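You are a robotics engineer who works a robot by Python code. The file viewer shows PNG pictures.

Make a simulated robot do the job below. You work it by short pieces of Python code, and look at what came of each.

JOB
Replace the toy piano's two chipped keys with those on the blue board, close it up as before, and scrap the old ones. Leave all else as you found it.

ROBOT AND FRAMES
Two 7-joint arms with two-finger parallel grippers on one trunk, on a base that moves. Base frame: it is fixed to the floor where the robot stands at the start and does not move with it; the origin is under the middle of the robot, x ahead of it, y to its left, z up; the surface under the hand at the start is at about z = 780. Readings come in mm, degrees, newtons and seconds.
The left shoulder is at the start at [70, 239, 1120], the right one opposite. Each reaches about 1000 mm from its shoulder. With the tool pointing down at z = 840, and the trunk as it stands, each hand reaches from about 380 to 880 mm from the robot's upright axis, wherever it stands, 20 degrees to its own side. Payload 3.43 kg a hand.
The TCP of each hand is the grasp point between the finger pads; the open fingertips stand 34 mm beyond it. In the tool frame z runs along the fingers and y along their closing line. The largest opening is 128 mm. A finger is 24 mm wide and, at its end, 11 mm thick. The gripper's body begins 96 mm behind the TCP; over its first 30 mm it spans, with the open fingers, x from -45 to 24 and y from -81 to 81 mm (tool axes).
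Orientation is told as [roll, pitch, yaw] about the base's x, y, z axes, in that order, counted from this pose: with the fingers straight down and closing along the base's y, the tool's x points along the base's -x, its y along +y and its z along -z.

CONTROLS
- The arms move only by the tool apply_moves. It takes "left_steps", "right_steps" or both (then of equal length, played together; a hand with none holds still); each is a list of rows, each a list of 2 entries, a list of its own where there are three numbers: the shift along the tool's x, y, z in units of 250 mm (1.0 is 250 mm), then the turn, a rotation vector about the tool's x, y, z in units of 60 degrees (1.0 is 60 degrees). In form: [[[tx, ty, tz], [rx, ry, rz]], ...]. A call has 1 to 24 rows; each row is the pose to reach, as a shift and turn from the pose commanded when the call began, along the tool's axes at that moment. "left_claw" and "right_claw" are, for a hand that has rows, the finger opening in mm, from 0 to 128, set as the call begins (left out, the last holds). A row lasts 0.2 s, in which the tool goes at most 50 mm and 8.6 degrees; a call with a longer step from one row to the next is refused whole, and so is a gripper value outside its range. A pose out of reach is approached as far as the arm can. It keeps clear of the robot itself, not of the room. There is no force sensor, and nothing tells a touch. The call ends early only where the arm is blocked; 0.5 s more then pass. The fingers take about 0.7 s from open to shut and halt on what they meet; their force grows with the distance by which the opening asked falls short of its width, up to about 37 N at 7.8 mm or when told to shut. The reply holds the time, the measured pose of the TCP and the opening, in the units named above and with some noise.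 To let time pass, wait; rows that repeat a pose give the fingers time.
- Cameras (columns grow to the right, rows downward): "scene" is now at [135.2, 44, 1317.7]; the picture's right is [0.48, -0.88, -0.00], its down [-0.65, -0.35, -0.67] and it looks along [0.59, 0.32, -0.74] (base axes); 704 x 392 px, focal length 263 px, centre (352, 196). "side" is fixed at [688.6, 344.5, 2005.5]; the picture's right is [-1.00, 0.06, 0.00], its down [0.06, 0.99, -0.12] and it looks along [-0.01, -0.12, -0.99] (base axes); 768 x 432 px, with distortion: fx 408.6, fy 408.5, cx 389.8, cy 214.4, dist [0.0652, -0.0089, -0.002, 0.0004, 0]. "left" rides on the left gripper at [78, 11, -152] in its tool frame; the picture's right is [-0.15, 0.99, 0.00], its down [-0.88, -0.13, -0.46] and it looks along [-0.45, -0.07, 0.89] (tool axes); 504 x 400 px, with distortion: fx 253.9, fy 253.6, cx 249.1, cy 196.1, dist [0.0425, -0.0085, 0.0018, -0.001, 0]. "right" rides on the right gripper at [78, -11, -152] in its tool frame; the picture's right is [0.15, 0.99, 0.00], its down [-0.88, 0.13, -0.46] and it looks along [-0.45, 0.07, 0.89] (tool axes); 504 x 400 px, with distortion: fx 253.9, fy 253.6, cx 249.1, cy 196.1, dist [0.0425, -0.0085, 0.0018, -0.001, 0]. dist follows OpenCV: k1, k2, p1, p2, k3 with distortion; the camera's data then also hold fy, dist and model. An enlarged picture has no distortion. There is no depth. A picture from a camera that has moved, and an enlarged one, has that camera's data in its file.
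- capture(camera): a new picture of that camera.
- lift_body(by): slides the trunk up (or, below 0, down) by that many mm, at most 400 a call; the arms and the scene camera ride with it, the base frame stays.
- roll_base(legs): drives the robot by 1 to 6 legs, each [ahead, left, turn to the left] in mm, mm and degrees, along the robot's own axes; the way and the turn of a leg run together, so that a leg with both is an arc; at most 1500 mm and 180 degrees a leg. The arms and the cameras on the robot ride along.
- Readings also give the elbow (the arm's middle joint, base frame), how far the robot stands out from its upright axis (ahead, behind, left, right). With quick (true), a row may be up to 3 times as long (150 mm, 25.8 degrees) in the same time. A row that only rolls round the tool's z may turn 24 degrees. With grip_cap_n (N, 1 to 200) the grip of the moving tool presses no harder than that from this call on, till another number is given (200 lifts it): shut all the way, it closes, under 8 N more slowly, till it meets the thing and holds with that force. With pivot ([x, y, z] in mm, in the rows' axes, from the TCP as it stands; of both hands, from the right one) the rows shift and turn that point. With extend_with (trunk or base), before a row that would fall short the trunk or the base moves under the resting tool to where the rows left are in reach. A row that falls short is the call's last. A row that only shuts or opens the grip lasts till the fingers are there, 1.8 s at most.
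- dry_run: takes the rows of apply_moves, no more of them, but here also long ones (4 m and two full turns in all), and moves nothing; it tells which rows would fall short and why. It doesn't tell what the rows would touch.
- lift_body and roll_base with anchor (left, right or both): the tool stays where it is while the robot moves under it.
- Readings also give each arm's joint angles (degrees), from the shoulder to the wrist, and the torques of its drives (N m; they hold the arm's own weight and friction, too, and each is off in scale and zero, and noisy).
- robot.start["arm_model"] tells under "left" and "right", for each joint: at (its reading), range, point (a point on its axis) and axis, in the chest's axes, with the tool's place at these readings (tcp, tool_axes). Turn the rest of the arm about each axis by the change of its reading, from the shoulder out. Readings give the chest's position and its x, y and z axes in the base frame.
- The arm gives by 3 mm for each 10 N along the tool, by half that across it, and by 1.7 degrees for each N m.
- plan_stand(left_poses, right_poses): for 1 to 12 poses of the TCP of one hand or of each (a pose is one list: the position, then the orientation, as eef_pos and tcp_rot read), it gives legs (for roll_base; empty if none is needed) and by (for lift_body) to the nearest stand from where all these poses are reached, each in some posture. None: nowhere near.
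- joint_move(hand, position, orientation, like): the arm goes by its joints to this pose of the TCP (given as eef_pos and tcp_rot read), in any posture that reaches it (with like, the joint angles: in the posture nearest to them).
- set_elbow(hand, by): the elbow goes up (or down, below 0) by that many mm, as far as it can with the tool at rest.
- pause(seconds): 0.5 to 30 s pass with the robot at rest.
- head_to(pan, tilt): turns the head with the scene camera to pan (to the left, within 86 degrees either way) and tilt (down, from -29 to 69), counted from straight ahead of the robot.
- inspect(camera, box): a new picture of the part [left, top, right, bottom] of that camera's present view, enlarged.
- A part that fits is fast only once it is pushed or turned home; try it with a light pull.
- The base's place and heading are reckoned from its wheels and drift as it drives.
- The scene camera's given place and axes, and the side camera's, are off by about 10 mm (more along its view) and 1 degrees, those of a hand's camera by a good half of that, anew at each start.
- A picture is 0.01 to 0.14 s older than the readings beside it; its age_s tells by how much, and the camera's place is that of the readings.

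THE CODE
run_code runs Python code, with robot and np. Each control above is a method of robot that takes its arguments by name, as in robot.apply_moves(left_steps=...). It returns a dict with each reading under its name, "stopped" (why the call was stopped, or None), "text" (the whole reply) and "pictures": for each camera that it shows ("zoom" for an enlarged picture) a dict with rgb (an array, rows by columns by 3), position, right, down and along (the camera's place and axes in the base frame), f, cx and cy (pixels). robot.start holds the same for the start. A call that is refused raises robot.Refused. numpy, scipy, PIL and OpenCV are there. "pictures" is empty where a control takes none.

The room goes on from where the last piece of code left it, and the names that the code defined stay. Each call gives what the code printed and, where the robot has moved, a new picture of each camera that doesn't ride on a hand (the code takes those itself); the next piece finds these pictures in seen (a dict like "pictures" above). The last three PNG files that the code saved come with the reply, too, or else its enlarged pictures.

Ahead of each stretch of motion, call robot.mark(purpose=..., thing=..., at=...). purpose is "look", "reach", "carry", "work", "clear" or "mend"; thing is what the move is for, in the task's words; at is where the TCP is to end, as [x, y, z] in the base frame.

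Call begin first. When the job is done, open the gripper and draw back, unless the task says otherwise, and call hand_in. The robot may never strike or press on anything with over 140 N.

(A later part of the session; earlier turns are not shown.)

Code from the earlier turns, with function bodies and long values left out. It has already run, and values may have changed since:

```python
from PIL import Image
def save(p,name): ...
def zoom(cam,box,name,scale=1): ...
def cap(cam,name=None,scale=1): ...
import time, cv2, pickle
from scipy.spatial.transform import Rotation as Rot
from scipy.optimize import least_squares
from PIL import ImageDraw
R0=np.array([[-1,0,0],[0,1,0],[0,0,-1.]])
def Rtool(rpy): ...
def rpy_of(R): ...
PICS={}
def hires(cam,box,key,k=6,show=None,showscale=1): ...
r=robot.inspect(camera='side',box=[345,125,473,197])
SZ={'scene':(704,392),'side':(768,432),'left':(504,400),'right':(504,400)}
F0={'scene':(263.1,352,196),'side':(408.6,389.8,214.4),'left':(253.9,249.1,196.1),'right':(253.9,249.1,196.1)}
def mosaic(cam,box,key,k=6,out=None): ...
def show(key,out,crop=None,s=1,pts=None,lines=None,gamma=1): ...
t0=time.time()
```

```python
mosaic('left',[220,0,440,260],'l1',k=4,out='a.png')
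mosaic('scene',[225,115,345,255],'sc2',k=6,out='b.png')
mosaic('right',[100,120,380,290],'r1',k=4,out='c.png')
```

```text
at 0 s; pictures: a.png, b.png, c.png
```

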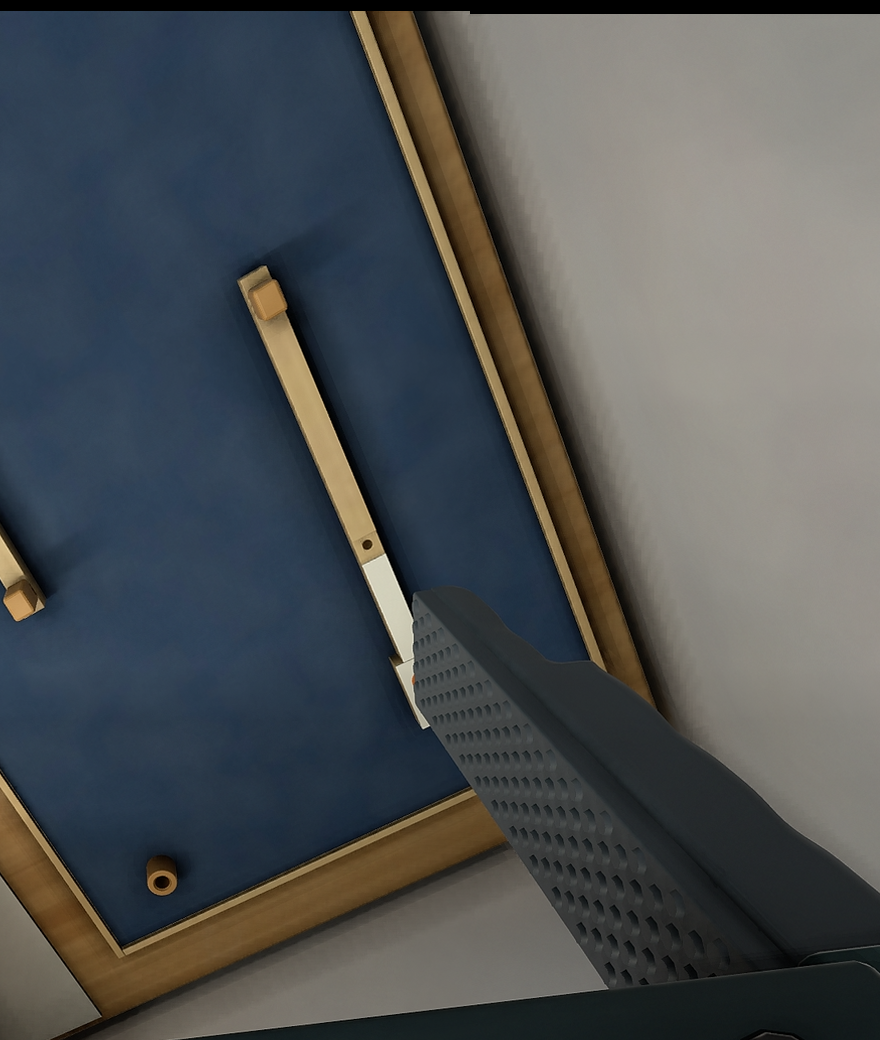

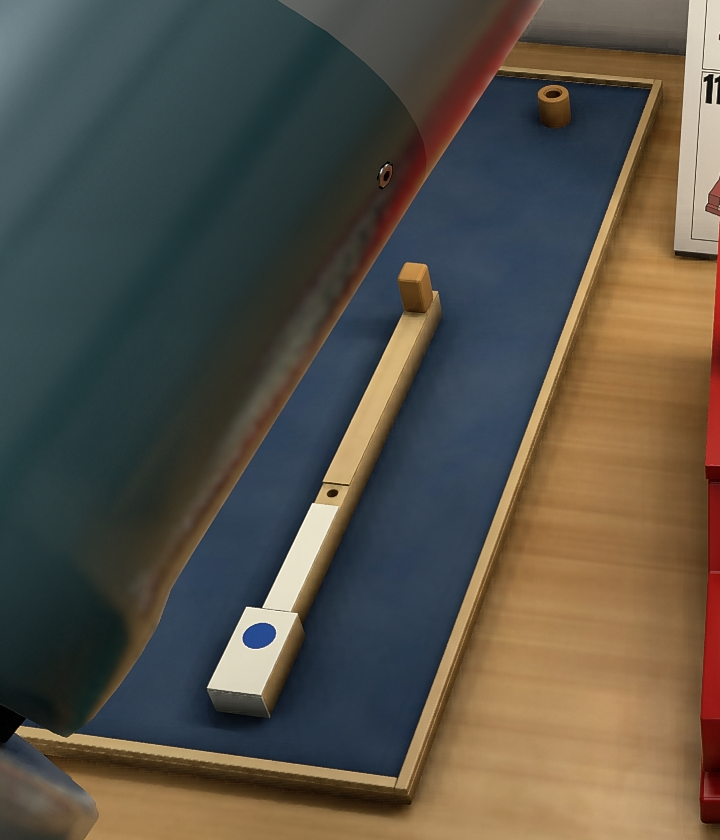

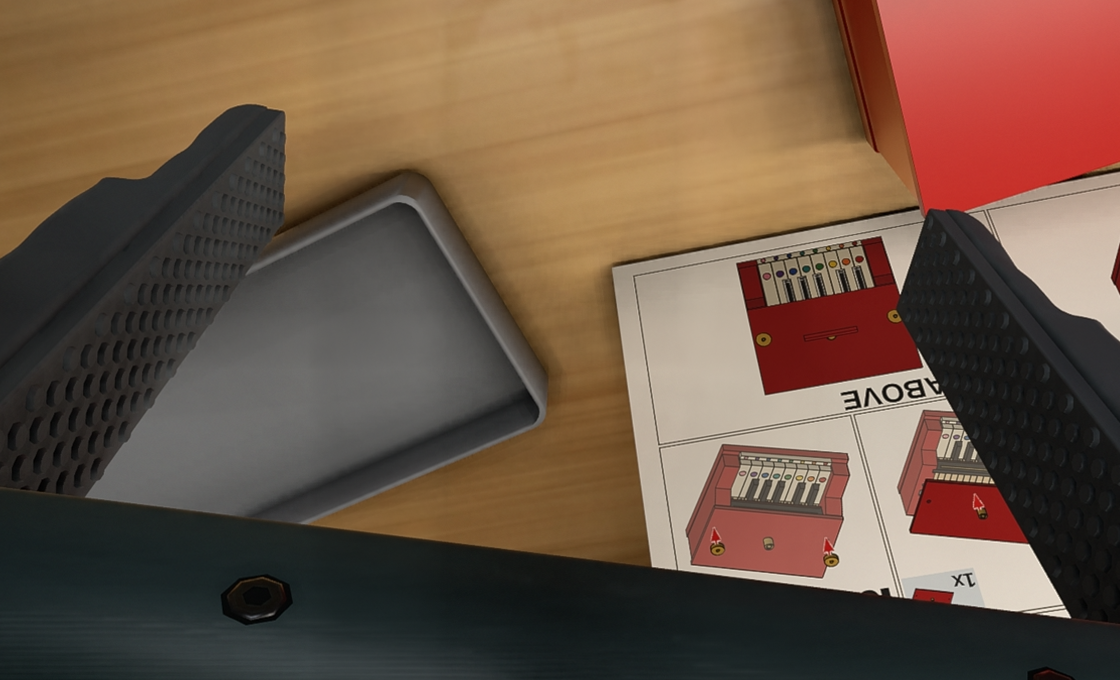

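```python
def mountR(cam):
    s=1 if cam=='left' else -1
    a=np.radians(8.45)*s; t=np.radians(27.0)
    right=np.array([-np.sin(a),np.cos(a),0]); h=np.array([np.cos(a),np.sin(a),0])
    along=-np.sin(t)*h+np.cos(t)*np.array([0,0,1.]); down=np.cross(along,right)
    return np.c_[right,down,along], np.array([78,11*s,-152.])
print(mountR('left')[0].T.round(3))
def Rc_of(P):
    M=np.c_[P['right'],P['down'],P['along']]; U,_,Vt=np.linalg.svd(M); return U@Vt
CAL={c:np.zeros(6) for c in SZ}; DP={}
def campose(P,cal=None,dp=None):
    cal=CAL[P['cam']] if cal is None else cal
    if dp is None: dp=DP.get(P.get('view',P['key']),np.zeros(6))
    R=Rc_of(P); C=P['position']+R@(cal[:3]+dp[:3])
    return R@Rot.from_rotvec(np.radians(cal[3:]+dp[3:])).as_matrix(),C
def proj(key,X,cal=None,dp=None):
    P=PICS[key]; R,C=campose(P,cal,dp); x=(np.asarray(X,float)-C)@R
    return np.stack([P['f']*x[...,0]/x[...,2]+P['cx'],P['f']*x[...,1]/x[...,2]+P['cy']],-1)
def ray(key,uv):
    P=PICS[key]; R,C=campose(P); d=R@np.array([(uv[0]-P['cx'])/P['f'],(uv[1]-P['cy'])/P['f'],1]); return C,d/np.linalg.norm(d)
def onz(key,uv,z):
    C,d=ray(key,uv); return C+d*(z-C[2])/d[2]
def tri(obs):
    A=np.zeros((3,3));b=np.zeros(3)
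    for k,uv in obs:
        C,d=ray(k,uv); M=np.eye(3)-np.outer(d,d); A+=M; b+=M@C
    return np.linalg.solve(A,b)
def toolpose(P,dp=None):
    Rm,pm=mountR(P['cam']); R,C=campose(P,np.zeros(6),dp); Rt=R@Rm.T; return Rt,C-Rt@pm
def blob(key,uv,rad,tol=45):
    a=PICS[key]['rgb'].astype(float); u,v=int(round(uv[0])),int(round(uv[1]))
    x0,y0=max(u-rad,0),max(v-rad,0); sub=a[y0:v+rad+1,x0:u+rad+1]
    c=np.median(a[v-2:v+3,u-2:u+3].reshape(-1,3),0)
    m=(np.linalg.norm(sub-c,axis=2)<tol).astype(np.uint8)
    n,lab=cv2.connectedComponents(m); m=lab==lab[v-y0,u-x0]
    ys,xs=np.nonzero(m); return (round(xs.mean()+x0,1),round(ys.mean()+y0,1))
OBS={}
def add(key,**kw):
    for n,uv in kw.items(): OBS.setdefault(n,{})[key]=uv
def addb(key,rad,**kw):
    for n,uv in kw.items():
        q=blob(key,uv,rad)
        if np.hypot(q[0]-uv[0],q[1]-uv[1])>4: print('blob far',key,n,uv,q); q=uv
        add(key,**{n:q})
for k,v in dict(sc0='sc',sc1='sc',sc2='sc',sd0='sd',sd1='sd',l0='l0',l1='l0',r0='r0',r1='r0').items(): PICS[k]['view']=v
addb('sc0',25,d1=(196,553),d3=(320,555),d4=(382,556),d5=(443,557),d7=(567,558),d8=(629,559))
addb('sd0',20,d8=(496,163),d7=(522,203),d5=(575,284),d4=(602,324),d3=(628,365))
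addb('l0',22,d1=(241,423),d3=(184,484),d4=(157,513),d5=(130,542),d7=(78,598),d8=(52,624),nbdot=(651,142))
add('sc0',lFL=(76,346),lFR=(750,354),lBL=(92,81),lBR=(659,86),nutL=(124,207),nutR=(677,214),stTL=(300,56),stTR=(534,58))
add('sd0',lFR=(340,124),lBR=(31,315),lBL=(333,791),lFL=(645,592),nutR=(242,221),nutL=(510,634))
add('l0',lFL=(361,489),lFR=(40,804),nutL=(439,636),nutR=(152,887),nbhole=(758,321),sock=(1041,842),nbham=(898,564),bFR=(455,117),bBR=(1002,916))
add('r0',lFR=(164,241),nutR=(311,499)); add('r1',lBR=(922,211),postBR=(612,267),trFL=(400,197),trBL=(541,419))
add('sc1',postBR=(66,801),trFL=(241,850),trBL=(146,713))
addb('sc2',25,nbdot=(259,635))
add('sc2',nbhole=(332,493),sock=(553,93),nbham=(413,271),bFR=(404,789),bBR=(662,80))
add('sd1',nbhole=(431,173),nbham=(231,273),nohole=(250,590),noham=(464,505))
add('l1',nohole=(367,544),noham=(269,300))
# points fixed in a tool's frame: name -> (hand, prior, sigma), seen in pictures
TP={'rA':('right',(11,-64,34),(1.5,.5,1)),'rB':('right',(-11,-64,34),(1.5,.5,1)),'rC':('right',(11,64,34),(1.5,.5,1)),'rD':('right',(-11,64,34),(1.5,.5,1)),
    'lA':('left',(11,-64,34),(1.5,.5,1)),'lB':('left',(-11,-64,34),(1.5,.5,1)),'lC':('left',(11,64,34),(1.5,.5,1)),'lD':('left',(-11,64,34),(1.5,.5,1))}
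TOBS=[('rA','r1',(285,111),'r1'),('rB','r1',(283,221),'r1'),('rC','r1',(929,210),'r1'),('rD','r1',(897,307),'r1'),
      ('lA','l0',(642,648),'l0'),('lB','l0',(677,748),'l0'),('lC','l1',(414,594),'l0'),('lD','l1',(415,703),'l0'),
      ('rA','sc1',(426,610),'r1'),('rB','sc1',(429,577),'r1'),('rC','sc1',(85,524),'r1')]
for n,k,uv,tk in TOBS:
    Rt,pt=toolpose(PICS[tk]); print(n,k,uv,proj(k,pt+Rt@np.array(TP[n][1])).round(0))
print(toolpose(PICS['r0'])[1],toolpose(PICS['l0'])[1])
```

```text
[[-0.147  0.989  0.   ]
 [-0.881 -0.131 -0.454]
 [-0.449 -0.067  0.891]]
rA r1 (285, 111) [267. 134.]
rB r1 (283, 221) [267. 239.]
rC r1 (929, 210) [922. 226.]
rD r1 (897, 307) [891. 323.]
lA l0 (642, 648) [671. 666.]
lB l0 (677, 748) [702. 763.]
lC l1 (414, 594) [445. 614.]
lD l1 (415, 703) [445. 719.]
rA sc1 (426, 610) [393. 573.]
rB sc1 (429, 577) [397. 547.]
rC sc1 (85, 524) [ 62. 494.]
[7.23607448e+02 7.31371389e-03 1.06009000e+03] [ 509.04030131  545.68549469 1161.91020614]
at 0 s; pictures: none, as the robot has not moved
```

```python
PTS={}; TPS={}
def bundle(extra=None,verbose=True,names=None):
    global CAL,DP
    names=[n for n in OBS if len({PICS[k].get('view',k) for k in OBS[n]})>=2] if names is None else names
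    cams=list(SZ)
    used={k for n in names for k in OBS[n]}|{t[1] for t in TOBS}|{t[3] for t in TOBS}
    views=sorted({PICS[k].get('view',k) for k in used if PICS[k]['cam']!='side'})
    vcam={PICS[k].get('view',k):PICS[k]['cam'] for k in used}
    tn=list(TP)
    x0=np.concatenate([np.concatenate([CAL[c] for c in cams]),np.concatenate([DP.get(v,np.zeros(6)) for v in views]),
        np.concatenate([PTS[n] if n in PTS else tri(list(OBS[n].items())) for n in names]),np.concatenate([TPS.get(n,np.array(TP[n][1],float)) for n in tn])])
    def unpack(x):
        i=0;cal={};dp={}
        for c in cams: cal[c]=x[i:i+6]; i+=6
        for v in views: dp[v]=x[i:i+6]; i+=6
        pts={n:x[i+3*j:i+3*j+3] for j,n in enumerate(names)}; i+=3*len(names)
        tp={n:x[i+3*j:i+3*j+3] for j,n in enumerate(tn)}
        return cal,dp,pts,tp
    Z6=np.zeros(6); RC={k:Rc_of(PICS[k]) for k in used}; MT={c:mountR(c) for c in ('left','right')}
    def res(x,lab=None):
        cal,dp,pts,tp=unpack(x); out=[]; cp={}; tpz={}
        for k in used:
            P=PICS[k]; d=dp.get(P.get('view',k),Z6); c=cal[P['cam']]+d
            cp[k]=(RC[k]@cv2.Rodrigues(np.radians(c[3:]))[0],P['position']+RC[k]@c[:3])
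        def pj(k,X):
            P=PICS[k]; R,C=cp[k]; q=(X-C)@R; return np.array([P['f']*q[0]/q[2]+P['cx'],P['f']*q[1]/q[2]+P['cy']])
        for n in names:
            for k,uv in OBS[n].items():
                e=pj(k,pts[n])-uv; out.append(e/1.2)
                if lab is not None: lab.append((n,k,e))
        for n,k,uv,tk in TOBS:
            P=PICS[tk]; d=dp.get(P.get('view',tk),Z6); Rm,pm=MT[P['cam']]
            Rt=RC[tk]@cv2.Rodrigues(np.radians(d[3:]))[0]@Rm.T; pt=P['position']+RC[tk]@d[:3]-Rt@pm
            e=pj(k,pt+Rt@tp[n])-uv; out.append(e/2.5)
            if lab is not None: lab.append((n,k,e))
        for c in cams:
            s=(10,10,15,1,1,1) if c in('scene','side') else (4,4,6,.5,.5,.5)
            out.append(cal[c]/np.array(s))
        for v in views: out.append(dp[v]/np.array((.8,.8,.8,.15,.15,.15)))
        for n in tn: out.append((tp[n]-TP[n][1])/np.array(TP[n][2]))
        if extra: out.append(np.array(extra(pts,tp),float))
        return np.concatenate(out)
    s=least_squares(res,x0,loss='soft_l1',f_scale=2,x_scale='jac')
    cal,dp,pts,tp=unpack(s.x); CAL.update(cal); DP.update(dp); PTS.update(pts); TPS.update(tp)
    lab=[]; res(s.x,lab)
    if verbose:
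        print('cost',s.cost,'rms',np.sqrt(np.mean([e@e for _,_,e in lab])))
        for n,k,e in lab:
            if np.linalg.norm(e)>3: print('  big',n,k,e.round(1))
        for c in cams: print(c,CAL[c].round(2))
    return s
def extra0(p,tp):
    o=[]
    for grp in (['lFL','lFR','lBL','lBR'],['d1','d3','d4','d5','d7','d8'],['nutL','nutR'],['nbhole','nohole'],['nbham','noham'],['bFR','bBR']):
        o+=[(p[g][2]-p[grp[0]][2])/0.3 for g in grp[1:]]
    return o
np.set_printoptions(suppress=True,linewidth=160)
s=bundle(extra0)
for n in PTS: print(n,PTS[n].round(1))
for n in TPS: print(n,TPS[n].round(1))
```

```text
cost 39.56251166720892 rms 1.3746642227957828
  big lBR r1 [1.8 4.6]
  big trFL sc1 [3.7 0.9]
  big rC sc1 [ 3.4 -1.4]
scene [ 0.62 -1.14  4.4   0.7  -0.7  -1.02]
side [ 2.09 -0.5  13.13 -0.66  0.   -0.05]
left [ 4.6   3.43 -1.52 -0.08  0.27  0.12]
right [-2.4   1.23 -3.53 -0.67  0.03 -0.35]
d1 [463.8 201.2 824.9]
d3 [486.5 160.  824.9]
d4 [498.  139.4 824.9]
d5 [509.3 118.7 824.9]
d7 [532.   77.4 824.9]
d8 [543.3  56.7 824.9]
nbdot [380.7 418.3 802.1]
lFL [495.5 273.1 873.1]
lFR [620.8  45.5 873.2]
lBL [644.1 353.9 873.1]
lBR [768.6 125.5 873. ]
nutL [560.6 289.1 888. ]
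nutR [669.   91.7 888.1]
nbhole [458.1 445.7 800.7]
sock [764.3 539.9 802.9]
nbham [578.4 491.5 822.2]
bFR [358.  329.9 786.8]
bBR [827.4 506.8 786.8]
postBR [849.   24.  782.1]
trFL [816.6 -71.2 811.1]
trBL [920.4   0.6 810.5]
nohole [579.5 670.  800.7]
noham [459.  626.5 822.2]
rA [ 11.8 -64.2  34.5]
rB [-11.  -64.   33.7]
rC [11.1 64.3 34.7]
rD [-11.  64.  34.]
lA [ 11.2 -64.2  33.7]
lB [-11.4 -64.   33.9]
lC [11.2 64.1 33.9]
lD [-11.4  64.   33.9]
at 0 s; pictures: none, as the robot has not moved
```

```python
PICS['scF']=dict(robot.start['pictures']['scene'],cam='scene',key='scF',view='sc')
mosaic('side',[130,0,660,432],'sdF',k=2,out='a.png'); PICS['sdF']['view']='sd'
mosaic('scene',[180,0,704,392],'scG',k=2,out='b.png'); PICS['scG']['view']='sc'
O=(PTS['nutL']+PTS['nutR'])/2; O[2]=0
dv=PTS['nutL']-PTS['nutR']+PTS['lFL']-PTS['lFR']+PTS['lBL']-PTS['lBR']; YAW=np.degrees(np.arctan2(-dv[0],dv[1])); print(O,YAW)
def Rz(a): return Rot.from_euler('z',a,degrees=True).as_matrix()
def W(u,v,z): return O+Rz(YAW)@np.array([u,v,z],float)
def Pf(X): return (np.asarray(X)-O)@Rz(YAW)
for n in PTS: print(n,Pf(PTS[n]).round(1))
print('robot',Pf([0,0,0]))
```

```text
[614.81412529 190.38226623   0.        ] 28.7211547029744
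d1 [-127.2   82.   824.9]
d3 [-127.1   35.   824.9]
d4 [-127.    11.4  824.9]
d5 [-127.   -12.1  824.9]
d7 [-126.9  -59.3  824.9]
d8 [-127.   -82.8  824.9]
nbdot [-95.8 312.4 802.1]
lFL [-64.8 129.9 873.1]
lFR [ -64.4 -129.9  873.2]
lBL [104.3 129.3 873.1]
lBR [ 103.7 -130.8  873. ]
nutL [ -0.1 112.6 888. ]
nutR [   0.1 -112.6  888.1]
nbhole [-14.8 299.2 800.7]
sock [299.1 234.7 802.9]
nbham [112.8 281.5 822.2]
bFR [-158.2  245.7  786.8]
bBR [338.5 175.3 786.8]
postBR [ 125.4 -258.4  782.1]
trFL [  51.2 -326.3  811.1]
trBL [ 176.7 -313.3  810.5]
nohole [199.5 437.6 800.7]
noham [ 72.9 457.4 822.2]
robot [-630.66049189  128.48797579    0.        ]
at 0 s; pictures: a.png, b.png
```

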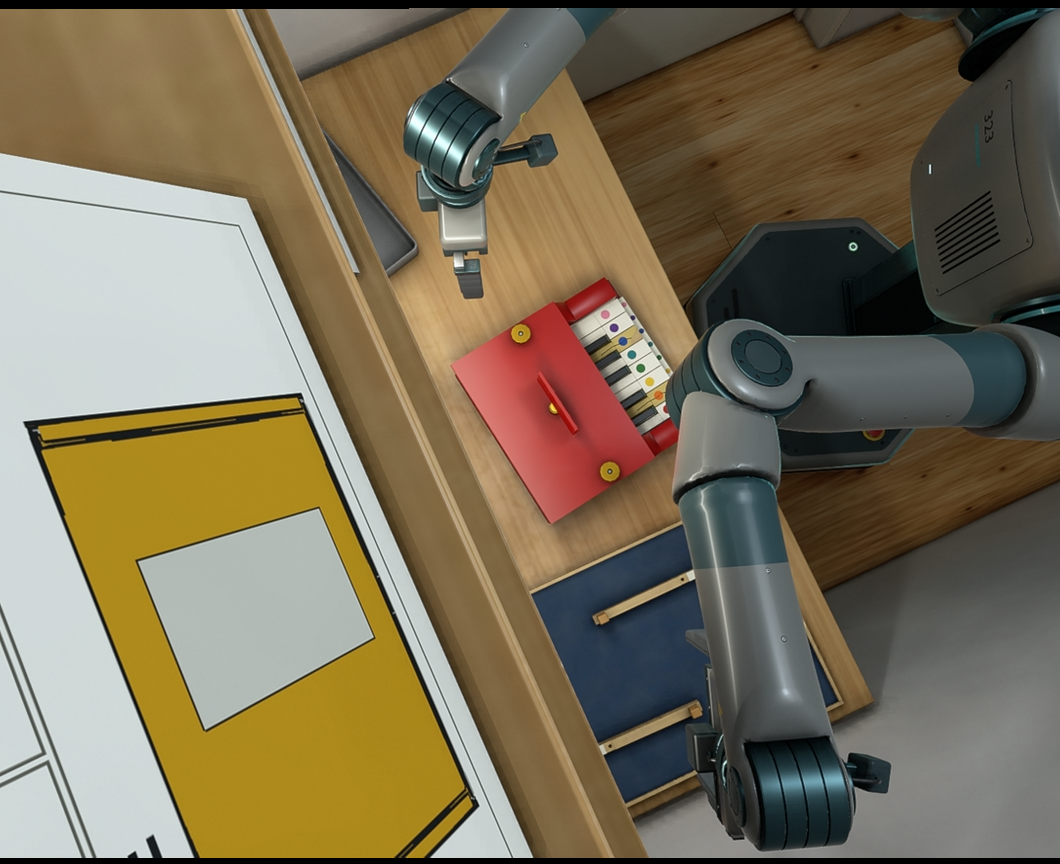

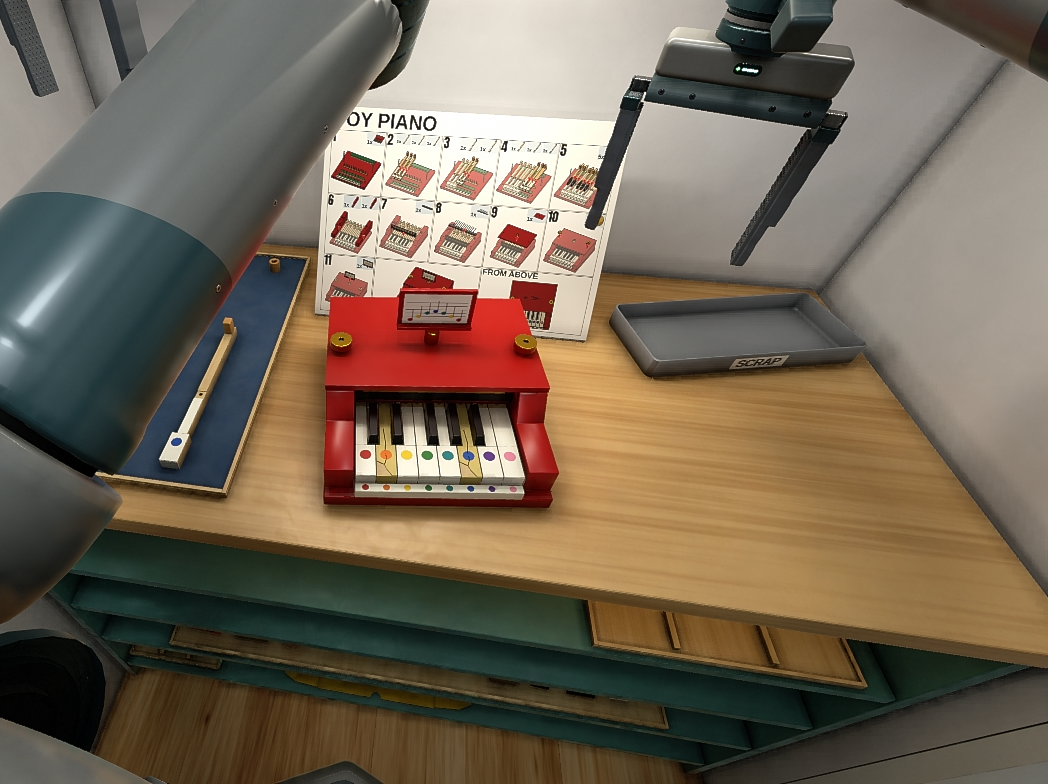

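```python
def pz(k,uv,z): return Pf(onz(k,uv,z)).round(1)
print('table sd', [pz('sdF',q,780) for q in [(874,702),(566,70),(690,325),(303,82),(470,10),(634,817)]])
print('table sc', [pz('scG',q,780) for q in [(120,516),(1040,655),(818,290),(1040,590),(605,275),(270,245)]])
print('tray',[pz('sc1',q,811) for q in [(241,850),(146,713),(620,684),(764,812)]])
print('poster',pz('sc1',(66,801),780),pz('sc0',(45,133),780),pz('l0',(823,756),780),pz('l0',(980,978),780))
for z in (1200,1300,1400,1500,1600,1700):
    print(z,[pz('sdF',q,z) for q in [(270,15),(390,275),(530,592),(648,850)]])
print('base',[pz('sdF',q,200) for q in [(690,300),(755,222),(865,218),(890,462),(790,468)]])
print('side cam',Pf(PICS['sdF']['position']))
show('sc0','a.png',crop=(60,30,560,280),s=2.5)
```

```text
table sd [array([-154.1,  595.7,  780. ]), array([-298.2, -450.7,  780. ]), array([-236.8,   -7.4,  780. ]), array([  60.1, -654. ,  780. ]), array([-224.1, -616.1,  780. ]), array([224.8, 543.4, 780. ])]
table sc [array([-186.,  361.,  780.]), array([-317.4, -558.2,  780. ]), array([ 264.4, -693.3,  780. ]), array([-253.9, -613.7,  780. ]), array([ 301.6, -344.5,  780. ]), array([387.1, 254.8, 780. ])]
tray [array([  52.1, -324.7,  811. ]), array([ 175. , -313.5,  811. ]), array([ 210.9, -625.6,  811. ]), array([  89.6, -637.2,  811. ])]
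poster [ 127.  -260.4  780. ] [182.3 158.9 780. ] [183.5 158.8 780. ] [374.5 129.8 780. ]
1200 [array([  77.9, -474.1, 1200. ]), array([ 116.6, -172.5, 1200. ]), array([ 165.4,  164.4, 1200. ]), array([ 199. ,  420.8, 1200. ])]
1300 [array([  85.2, -401.7, 1300. ]), array([ 119.1, -138.3, 1300. ]), array([ 161.7,  156.2, 1300. ]), array([ 191.1,  380.2, 1300. ])]
1400 [array([  92.5, -329.4, 1400. ]), array([ 121.5, -104. , 1400. ]), array([ 157.9,  147.9, 1400. ]), array([ 183.1,  339.6, 1400. ])]
1500 [array([  99.9, -257.1, 1500. ]), array([ 123.9,  -69.7, 1500. ]), array([ 154.2,  139.7, 1500. ]), array([ 175.1,  299. , 1500. ])]
1600 [array([ 107.2, -184.8, 1600. ]), array([ 126.3,  -35.4, 1600. ]), array([ 150.5,  131.4, 1600. ]), array([ 167.2,  258.4, 1600. ])]
1700 [array([ 114.5, -112.5, 1700. ]), array([ 128.8,   -1.2, 1700. ]), array([ 146.8,  123.2, 1700. ]), array([ 159.2,  217.8, 1700. ])]
base [array([-446.7, -105.9,  200. ]), array([-671.6, -177.9,  200. ]), array([-887.9,  -52.2,  200. ]), array([-616.4,  432.4,  200. ]), array([-423.3,  325.8,  200. ])]
side cam [ 138.76877425   99.69883882 2005.5       ]
at 0 s; pictures: a.png
```

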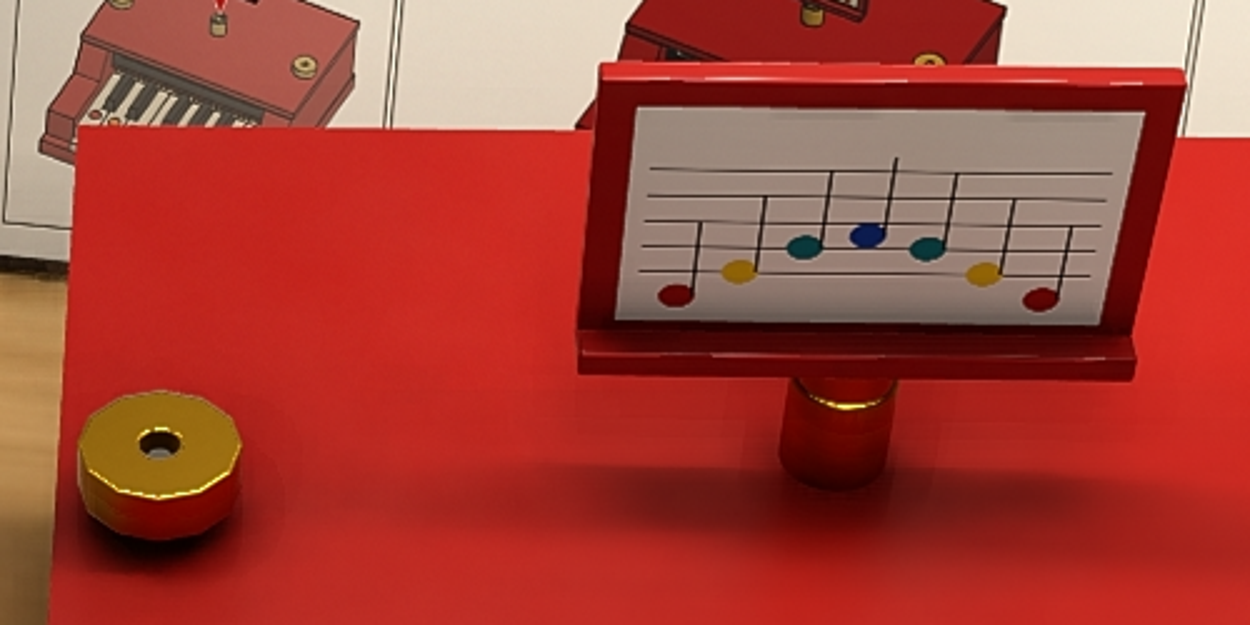

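```python
robot.mark(purpose='look',thing='wall cabinet over the bench',at=[722,0,1058])
r=robot.head_to(pan=15,tilt=12)
print(r['text'])
```

```text
t: 1.4
left_eef_pos: [507.7, 544.6, 1161.8]
left_tcp_rot: [-0.1, 0.0, 0.0]
left_finger_gap: 127.9
left_joint angles: [107.5, -4.4, 68.0, 88.2, 72.0, 112.9, 89.1]
left_joint torques: [24.91, -1.39, -7.63, -0.61, -0.32, -0.14, 0.05]
left_elbow: [474.7, 235.5, 1260.3]
right_eef_pos: [722.3, 0.7, 1058.1]
right_tcp_rot: [-0.1, 0.1, 0.0]
right_finger_gap: 127.9
right_joint angles: [103.9, 4.2, -86.7, 54.4, -81.2, 101.5, -128.6]
right_joint torques: [31.55, 1.79, 7.57, -1.13, 0.03, -0.04, 0.08]
right_elbow: [485.6, -236.4, 1227.2]
trunk travel left (down, up): [-600.0, 340.0]
robot x, y, heading: [-1.2, 0.0, 0.0]
stands out: [778.0, 299.0, 626.0, 313.0]
chest position: [4.5, 0.6, 1120.0]
chest axes: [[1.0, 0.0, -0.0049], [0.0, 1.0, -0.001], [0.0049, 0.001, 1.0]]
head pan, tilt: [15.0, 12.0]
at 1 s; pictures: scene, side
```

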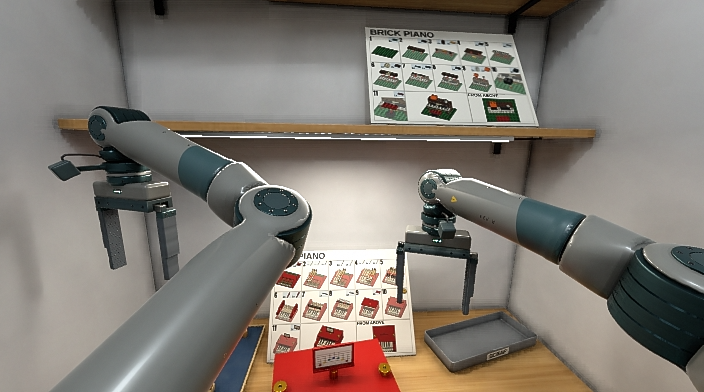

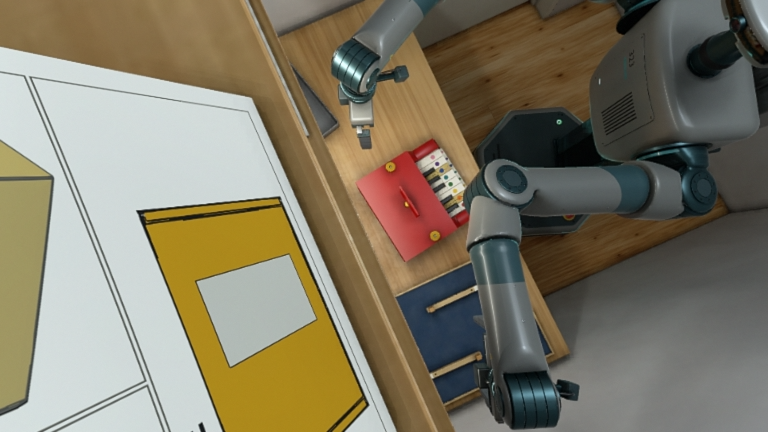

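```python
PICS['scU']=dict(seen['scene'],cam='scene',key='scU')
print(PICS['scU']['position'])
def onplane(key,uv,p0,n):
    C,d=ray(key,uv); return C+d*((p0-C)@n)/(d@n)
nT=Rz(YAW-7.9)@np.array([1,0,0.])
for q in [(597,137),(597,130),(350,133),(350,138),(60,128),(497,155)]:
    print(q,[Pf(onplane('scU',q,W(uu,0,0),nT)).round() for uu in (140,)])
print('stand top back right',Pf(tri([('r0',(771,500)),('sc0',(534,58)),('sd0',(292,341))])).round(1))
print('stand top front right',Pf(tri([('r0',(768,479)),('sc0',(533,64)),('sd0',(302,335))])).round(1))
print('stand top back left',Pf(tri([('sc0',(300,56)),('sd0',(407,517))])).round(1))
print('ledge front top right',Pf(tri([('r0',(635,425)),('sc0',(514,172))])).round(1))
print('ledge front top left',Pf(tri([('r0',(1062,275)),('sc0',(291,169))])).round(1))
mosaic('side',[395,180,430,222],'tmp',k=6); show('tmp','a.png',s=4)
show('l0','b.png',crop=(110,700,420,930),s=4,gamma=0.7)
show('r0','c.png',crop=(600,250,1150,520),s=2.5,gamma=0.7)
```

```text
[ 161.1   29.4 1380.8]
(597, 137) [array([  48., -667., 1402.])]
(597, 130) [array([  48., -663., 1419.])]
(350, 133) [array([ 132.,  -57., 1401.])]
(350, 138) [array([ 132.,  -57., 1390.])]
(60, 128) [array([ 215.,  544., 1401.])]
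(497, 155) [array([  83., -413., 1355.])]
stand top back right [ 17.4 -44.5 951.8]
stand top front right [ 13.  -44.2 951.8]
stand top back left [ 17.2  45.4 951.2]
ledge front top right [  6.3 -44.7 903.7]
ledge front top left [  7.5  44.8 902.6]
at 1 s; pictures: a.png, b.png, c.png
```

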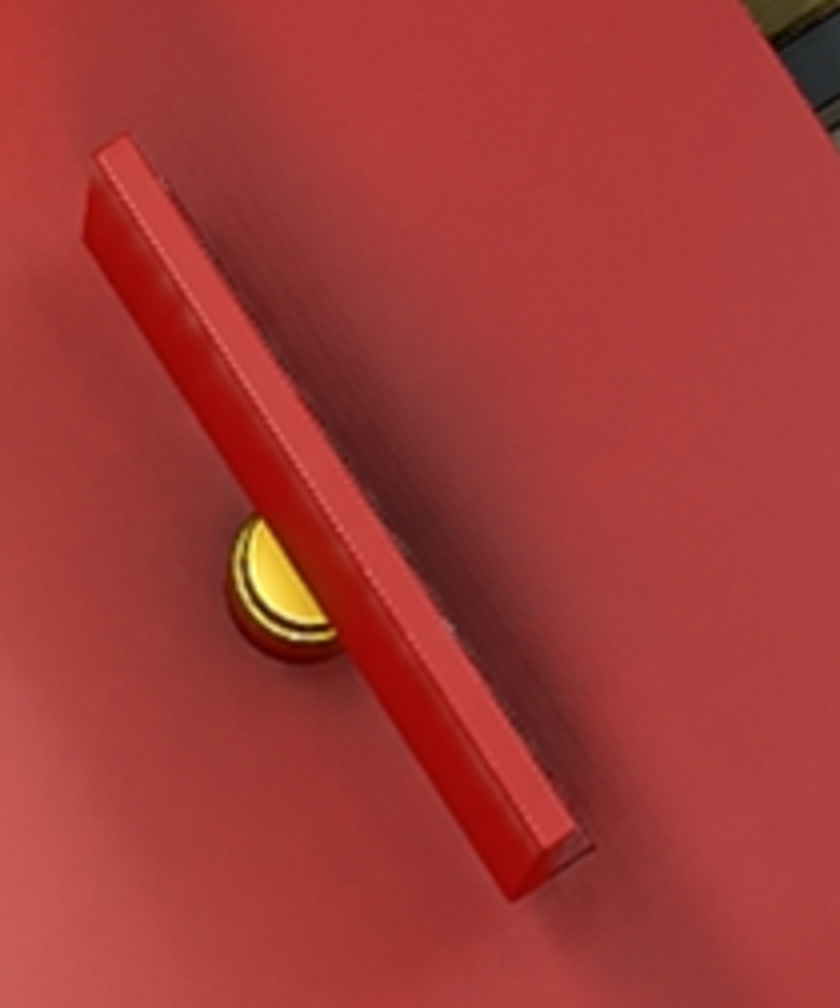

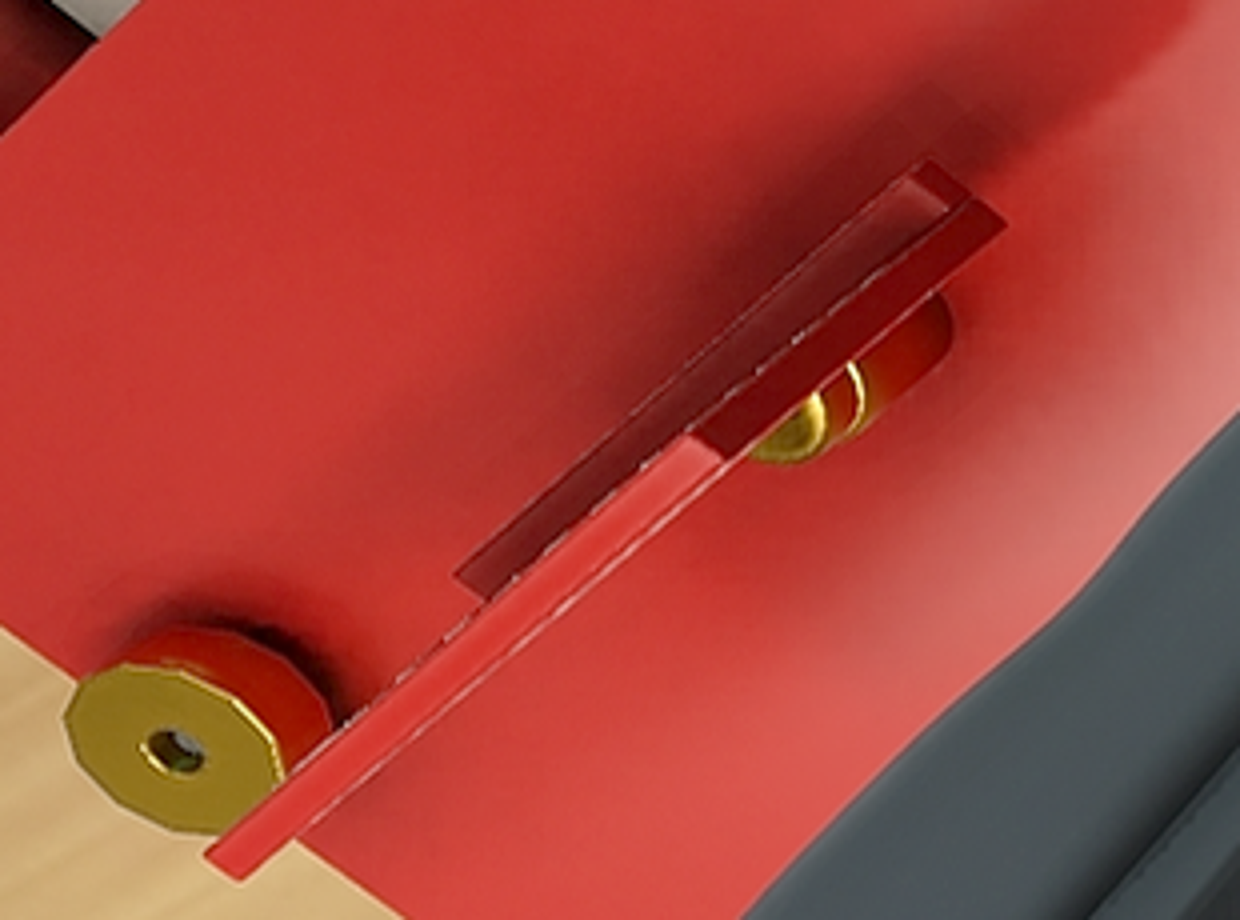

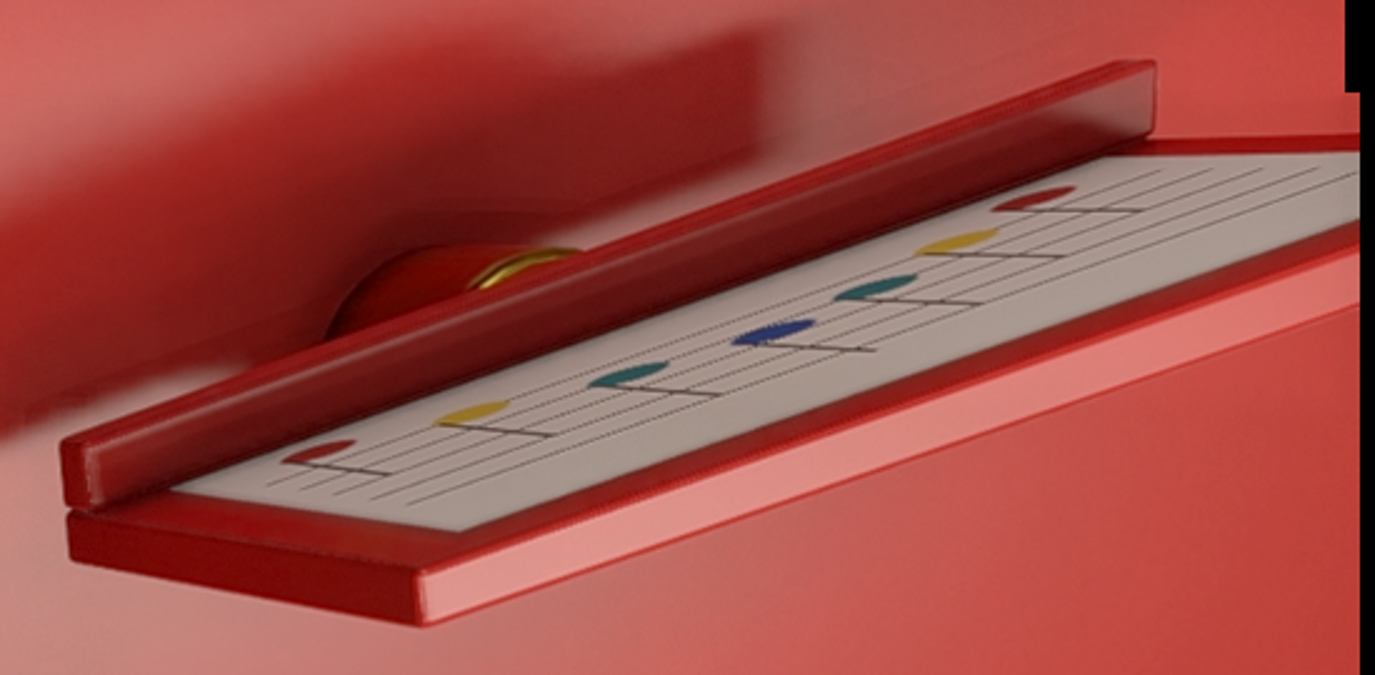

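```python
AM=robot.start['arm_model']
def fk(h,q,full=False):
    m=AM[h]; R=np.eye(3); t=np.zeros(3); pts=[]
    for i in range(7):
        p=np.array(m['point'][i]); a=np.array(m['axis'][i]); a=a/np.linalg.norm(a)
        pts.append(R@p+t)
        Ri=cv2.Rodrigues(a*np.radians(q[i]-m['at'][i]))[0]
        t=R@(p-Ri@p)+t; R=R@Ri
    Rt=R@np.array(m['tool_axes']).T; pt=R@np.array(m['tcp'])+t
    return (Rt,pt,pts) if full else (Rt,pt)
def ik(h,R,p,q0,chest):
    Rc,pc=chest; Rl=Rc.T@R; pl=Rc.T@(p-pc); rg=np.array(AM[h]['range']); rg=rg.copy(); rg[6]=[-400,400]
    def f(q):
        Rt,pt=fk(h,q); return np.r_[pt-pl,300*Rot.from_matrix(Rl.T@Rt).as_rotvec(),0.02*(q-q0)[:6]]
    s=least_squares(f,np.clip(q0,rg[:,0]+.01,rg[:,1]-.01),bounds=(rg[:,0],rg[:,1]))
    return s.x,np.linalg.norm(s.fun[:6]),Rc@fk(h,s.x,True)[2][3]+pc
def Rp(yaw=0,pitch=0,roll=0):
    """tool orientation in the piano's frame; pitch>0: fingers point away from the robot"""
    return Rz(YAW+yaw)@Rot.from_euler('y',-pitch,degrees=True).as_matrix()@Rot.from_euler('x',roll,degrees=True).as_matrix()@R0
b=W(-590,30,0); hd=YAW-7.9; print('base target',b,hd)
ch=(Rz(hd),b+Rz(hd)@np.array([5.7,.6,1120]))
T={'left':[('stand',Rp(0,30),W(5,0,950)),('sock',Rp(-8,30),W(290,235,860)),('bluehead',Rp(-8),W(-110,315,830)),('blueham',Rp(-8),W(113,281,840)),('orham',Rp(172),W(73,457,840)),('orham-',Rp(-188),W(73,457,840)),('orhead',Rp(172),W(295,422,830)),('pham',Rp(0),W(85,58,865)),('phead',Rp(0),W(-140,58,850))],
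   'right':[('nutR',Rp(0),W(0,-113,910)),('nutL',Rp(0),W(0,113,910)),('park',Rp(0),W(-100,-400,850)),('tray+',Rp(90),W(112,-350,850)),('tray-',Rp(-90),W(112,-350,850)),('traymid',Rp(-90),W(132,-475,850))]}
for h in T:
    for n,R,p in T[h]:
        q,e,el=ik(h,R,p,np.array(AM[h]['at']),ch); print(h,n,q.round(),round(e,1),Pf(el).round())
```

```text
base target [ 82.98611583 -66.831591     0.        ] 20.821154702974397
left stand [133. -23. 147. 116.  97.  58.  98.] 207.6 [-200.   65. 1376.]
left sock [ 79. -23.  79.  71. 124.  73. 130.] 0.0 [-109.   65. 1053.]
left bluehead [ 64. -23.  70. 126. 104. 115.  83.] 57.8 [-139.   68.  954.]
left blueham [ 67. -23.  60.  87. 113. 108. 125.] 0.0 [-129.   65.  982.]
left orham [ 82. -11.  86.  89.  98.  92. 282.] 0.0 [ -74.  153. 1067.]
left orham- [ 82. -11.  86.  89.  98.  92. 282.] 0.0 [ -74.  153. 1067.]
left orhead [ 85.  15.  87.  10.  96.  83. 335.] 26.7 [ -68.  345. 1091.]
left pham [ 54. -23.  19.  73. 146. 115. 176.] 85.9 [-172.   54.  911.]
left phead [125. -23. 147. 131.  86.  59.  99.] 168.8 [-169.   60. 1331.]
right nutR [  92.   23.  -90.   96.  -87.   91. -114.] 0.0 [-168. -406. 1139.]
right nutL [  93.   -6.  -90.   76.  -87.   90. -106.] 0.0 [-125. -201. 1143.]
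right park [  89.   61.  -95.  112.  -92.   85. -137.] 0.0 [-368. -605. 1115.]
right tray+ [  88.   32.  -93.   66.  -90.   86. -244.] 0.0 [-204. -467. 1108.]
right tray- [ 88.  32. -93.  66. -90.  86. -64.] 0.0 [-204. -467. 1108.]
right traymid [ 88.  32. -93.  45. -88.  86. -85.] 0.0 [-206. -469. 1107.]
at 1 s; pictures: none, as the robot has not moved
```

```python
def Tf(X): return (Pf(X))@Rz(-7.9)   # bench frame
print('left wall foot',[Tf(onz('sdF',q,0)).round() for q in [(825,591),(1058,481)]], [Tf(onz('scG',q,0)).round() for q in [(132,672),(92,752)]])
print('right wall foot',[Tf(onz('sdF',q,0)).round() for q in [(588,100),(790,20)]],[Tf(onz('scG',q,0)).round() for q in [(692,772)]])
print('table',[Tf(onz('sdF',q,780)).round() for q in [(874,702),(566,70),(303,82),(634,817)]], Tf(onz('scG',(818,290),780)).round())
print('robot',Tf([0,0,0]).round())
print('poster top',Pf(tri([('scG',(628,122)),('scU',(408,249))])).round())
r=robot.plan_stand(right_poses=[list(W(*p))+list(rpy_of(R)) for p,R in [((73,457,840),Rp(-188)),((113,281,840),Rp(-8)),((112,-350,850),Rp(-90)),((0,113,910),Rp(0)),((85,-36,865),Rp(0))]])
print(r['text'])
mv=lambda h,R,p,R1,p1:[list(R.T@(p1-p)/250),list(np.degrees(Rot.from_matrix(R.T@R1).as_rotvec())/60)]
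Rl=Rtool([0,0,0]); pl_=np.array([507.5,544.6,1161.7])
r=robot.dry_run(left_steps=[mv('left',Rl,pl_,Rp(0,30),W(-20,0,1000))]); print(r['text'])
r=robot.dry_run(left_steps=[mv('left',Rl,pl_,Rl,np.array([200,420,950])),mv('left',Rl,pl_,Rl,np.array([170,330,700]))]); print(r['text'])
```

```text
left wall foot [array([-474.,  580.,    0.]), array([-1110.,   579.,     0.])] [array([-223.,  564.,    0.]), array([-380.,  581.,    0.])]
right wall foot [array([-479., -779.,    0.]), array([-1048.,  -760.,     0.])] [array([-223., -646.,    0.])]
table [array([-234.,  569.,  780.]), array([-233., -487.,  780.]), array([ 149., -640.,  780.]), array([148., 569., 780.])] [ 357. -650.  780.]
robot [-642.   41.    0.]
poster top [ 289. -286. 1037.]
legs: [[75.0, 75.0, 0.0], [0.0, 0.0, 60.0]]
by: 0.0
left hand would fall short: row 1 (row 1: the arm would meet the robot's body; short by 201.0 mm and 20.0 degrees; another posture of the arm reaches the last pose; with extend_with the robot looks for a place from which the rows are in reach)
left hand would fall short: row 1, 2 (row 1: joint 4 at its end (1 is at the shoulder); short by 89.0 mm and 0.0 degrees; the last pose is in reach with the trunk moved by 100.0 mm; with extend_with the robot looks for a place from which the rows are in reach)
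at 1 s; pictures: scene, side
```

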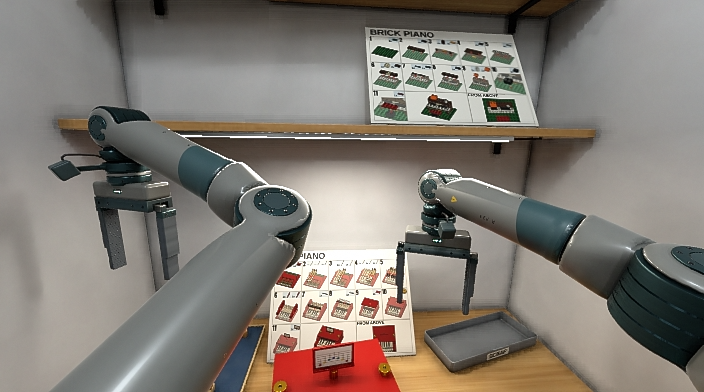

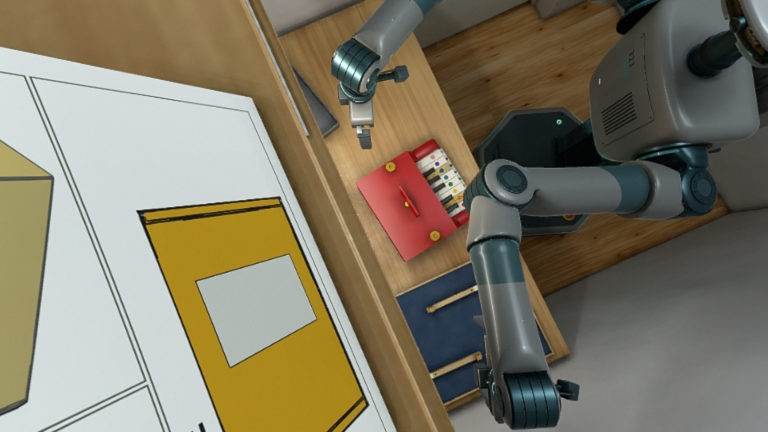

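```python
LOG=[]
def brief(r,hands=('left','right')):
    LOG.append({k:v for k,v in r.items() if k!='pictures'})
    global LAST; LAST=LOG[-1]
    print('t',r['t'],'stopped',r['stopped'],'base',r['robot x, y, heading'],'chest',r['chest position'],'out',r['stands out'])
    for h in hands:
        R=Rtool(r[h+'_tcp_rot']); e=Rot.from_matrix(Rz(-YAW)@R@R0.T).as_euler('xyz',degrees=True)
        print(' ',h,'uvz',Pf(r[h+'_eef_pos']).round(1),'rpy',e.round(1),'gap',r[h+'_finger_gap'],'q',np.round(r[h+'_joint angles']),'elbow(bench)',Tf(r[h+'_elbow']).round())
robot.mark(purpose='reach',thing='toy piano (stand square to the bench)',at=[722,0,1058])
r=robot.roll_base(legs=[[62.5,-50.9,20.8]],anchor='both'); brief(r)
if not r['stopped']:
    r=robot.lift_body(by=200,anchor='both'); brief(r)
    r=robot.head_to(pan=0,tilt=55); print(r['text'])
```

```text
t 5.0 stopped None base [66.1, -36.5, 20.5] chest [72.5, -35.9, 1120.6] out [675.0, 299.0, 470.0, 539.0]
  left uvz [  77.1  358.5 1162.4] rpy [ -0.3   0.1 -29.3] gap 127.9 q [106. -19.  71.  81.  77. 116.  92.] elbow(bench) [-127.  105. 1247.]
  right uvz [  -1.8 -221.8 1057.1] rpy [  0.1  -0.2 -29.1] gap 127.9 q [ 104.   36.  -85.   94.  -78.  102. -100.] elbow(bench) [-172. -485. 1216.]
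t 8.4 stopped None base [66.0, -36.5, 20.5] chest [73.0, -36.1, 1318.6] out [675.0, 299.0, 469.0, 550.0]
  left uvz [  76.8  358.  1160.7] rpy [ -0.3   0.1 -29.3] gap 127.9 q [ 86. -24.  72.  96.  92. 107.  88.] elbow(bench) [-120.   76. 1304.]
  right uvz [  -0.7 -222.7 1056.8] rpy [  0.1  -0.1 -29.1] gap 127.9 q [ 88.  38. -91. 100. -92.  88. -98.] elbow(bench) [-171. -500. 1307.]
t: 9.9
left_eef_pos: [509.9, 540.7, 1160.6]
left_tcp_rot: [-0.3, 0.1, -0.6]
left_finger_gap: 127.9
left_joint angles: [86.6, -23.7, 72.2, 95.5, 91.8, 106.9, 88.2]
left_joint torques: [25.54, 0.81, -7.64, 1.9, -0.37, -0.08, 0.01]
left_elbow: [475.9, 219.3, 1303.7]
right_eef_pos: [720.0, -5.9, 1057.3]
right_tcp_rot: [0.1, -0.1, -0.4]
right_finger_gap: 127.9
right_joint angles: [88.5, 38.0, -91.4, 99.6, -91.9, 87.7, -97.7]
right_joint torques: [27.3, 0.22, 10.12, 0.33, 0.06, -0.01, 0.11]
right_elbow: [633.2, -337.7, 1306.7]
trunk travel left (down, up): [-801.0, 139.0]
robot x, y, heading: [66.0, -36.5, 20.5]
stands out: [675.0, 299.0, 469.0, 550.0]
chest position: [73.2, -36.1, 1318.4]
chest axes: [[0.9374, 0.3483, -0.0048], [-0.3483, 0.9374, 0.0007], [0.0047, 0.001, 1.0]]
head pan, tilt: [0.1, 54.9]
at 10 s; pictures: scene, side
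```

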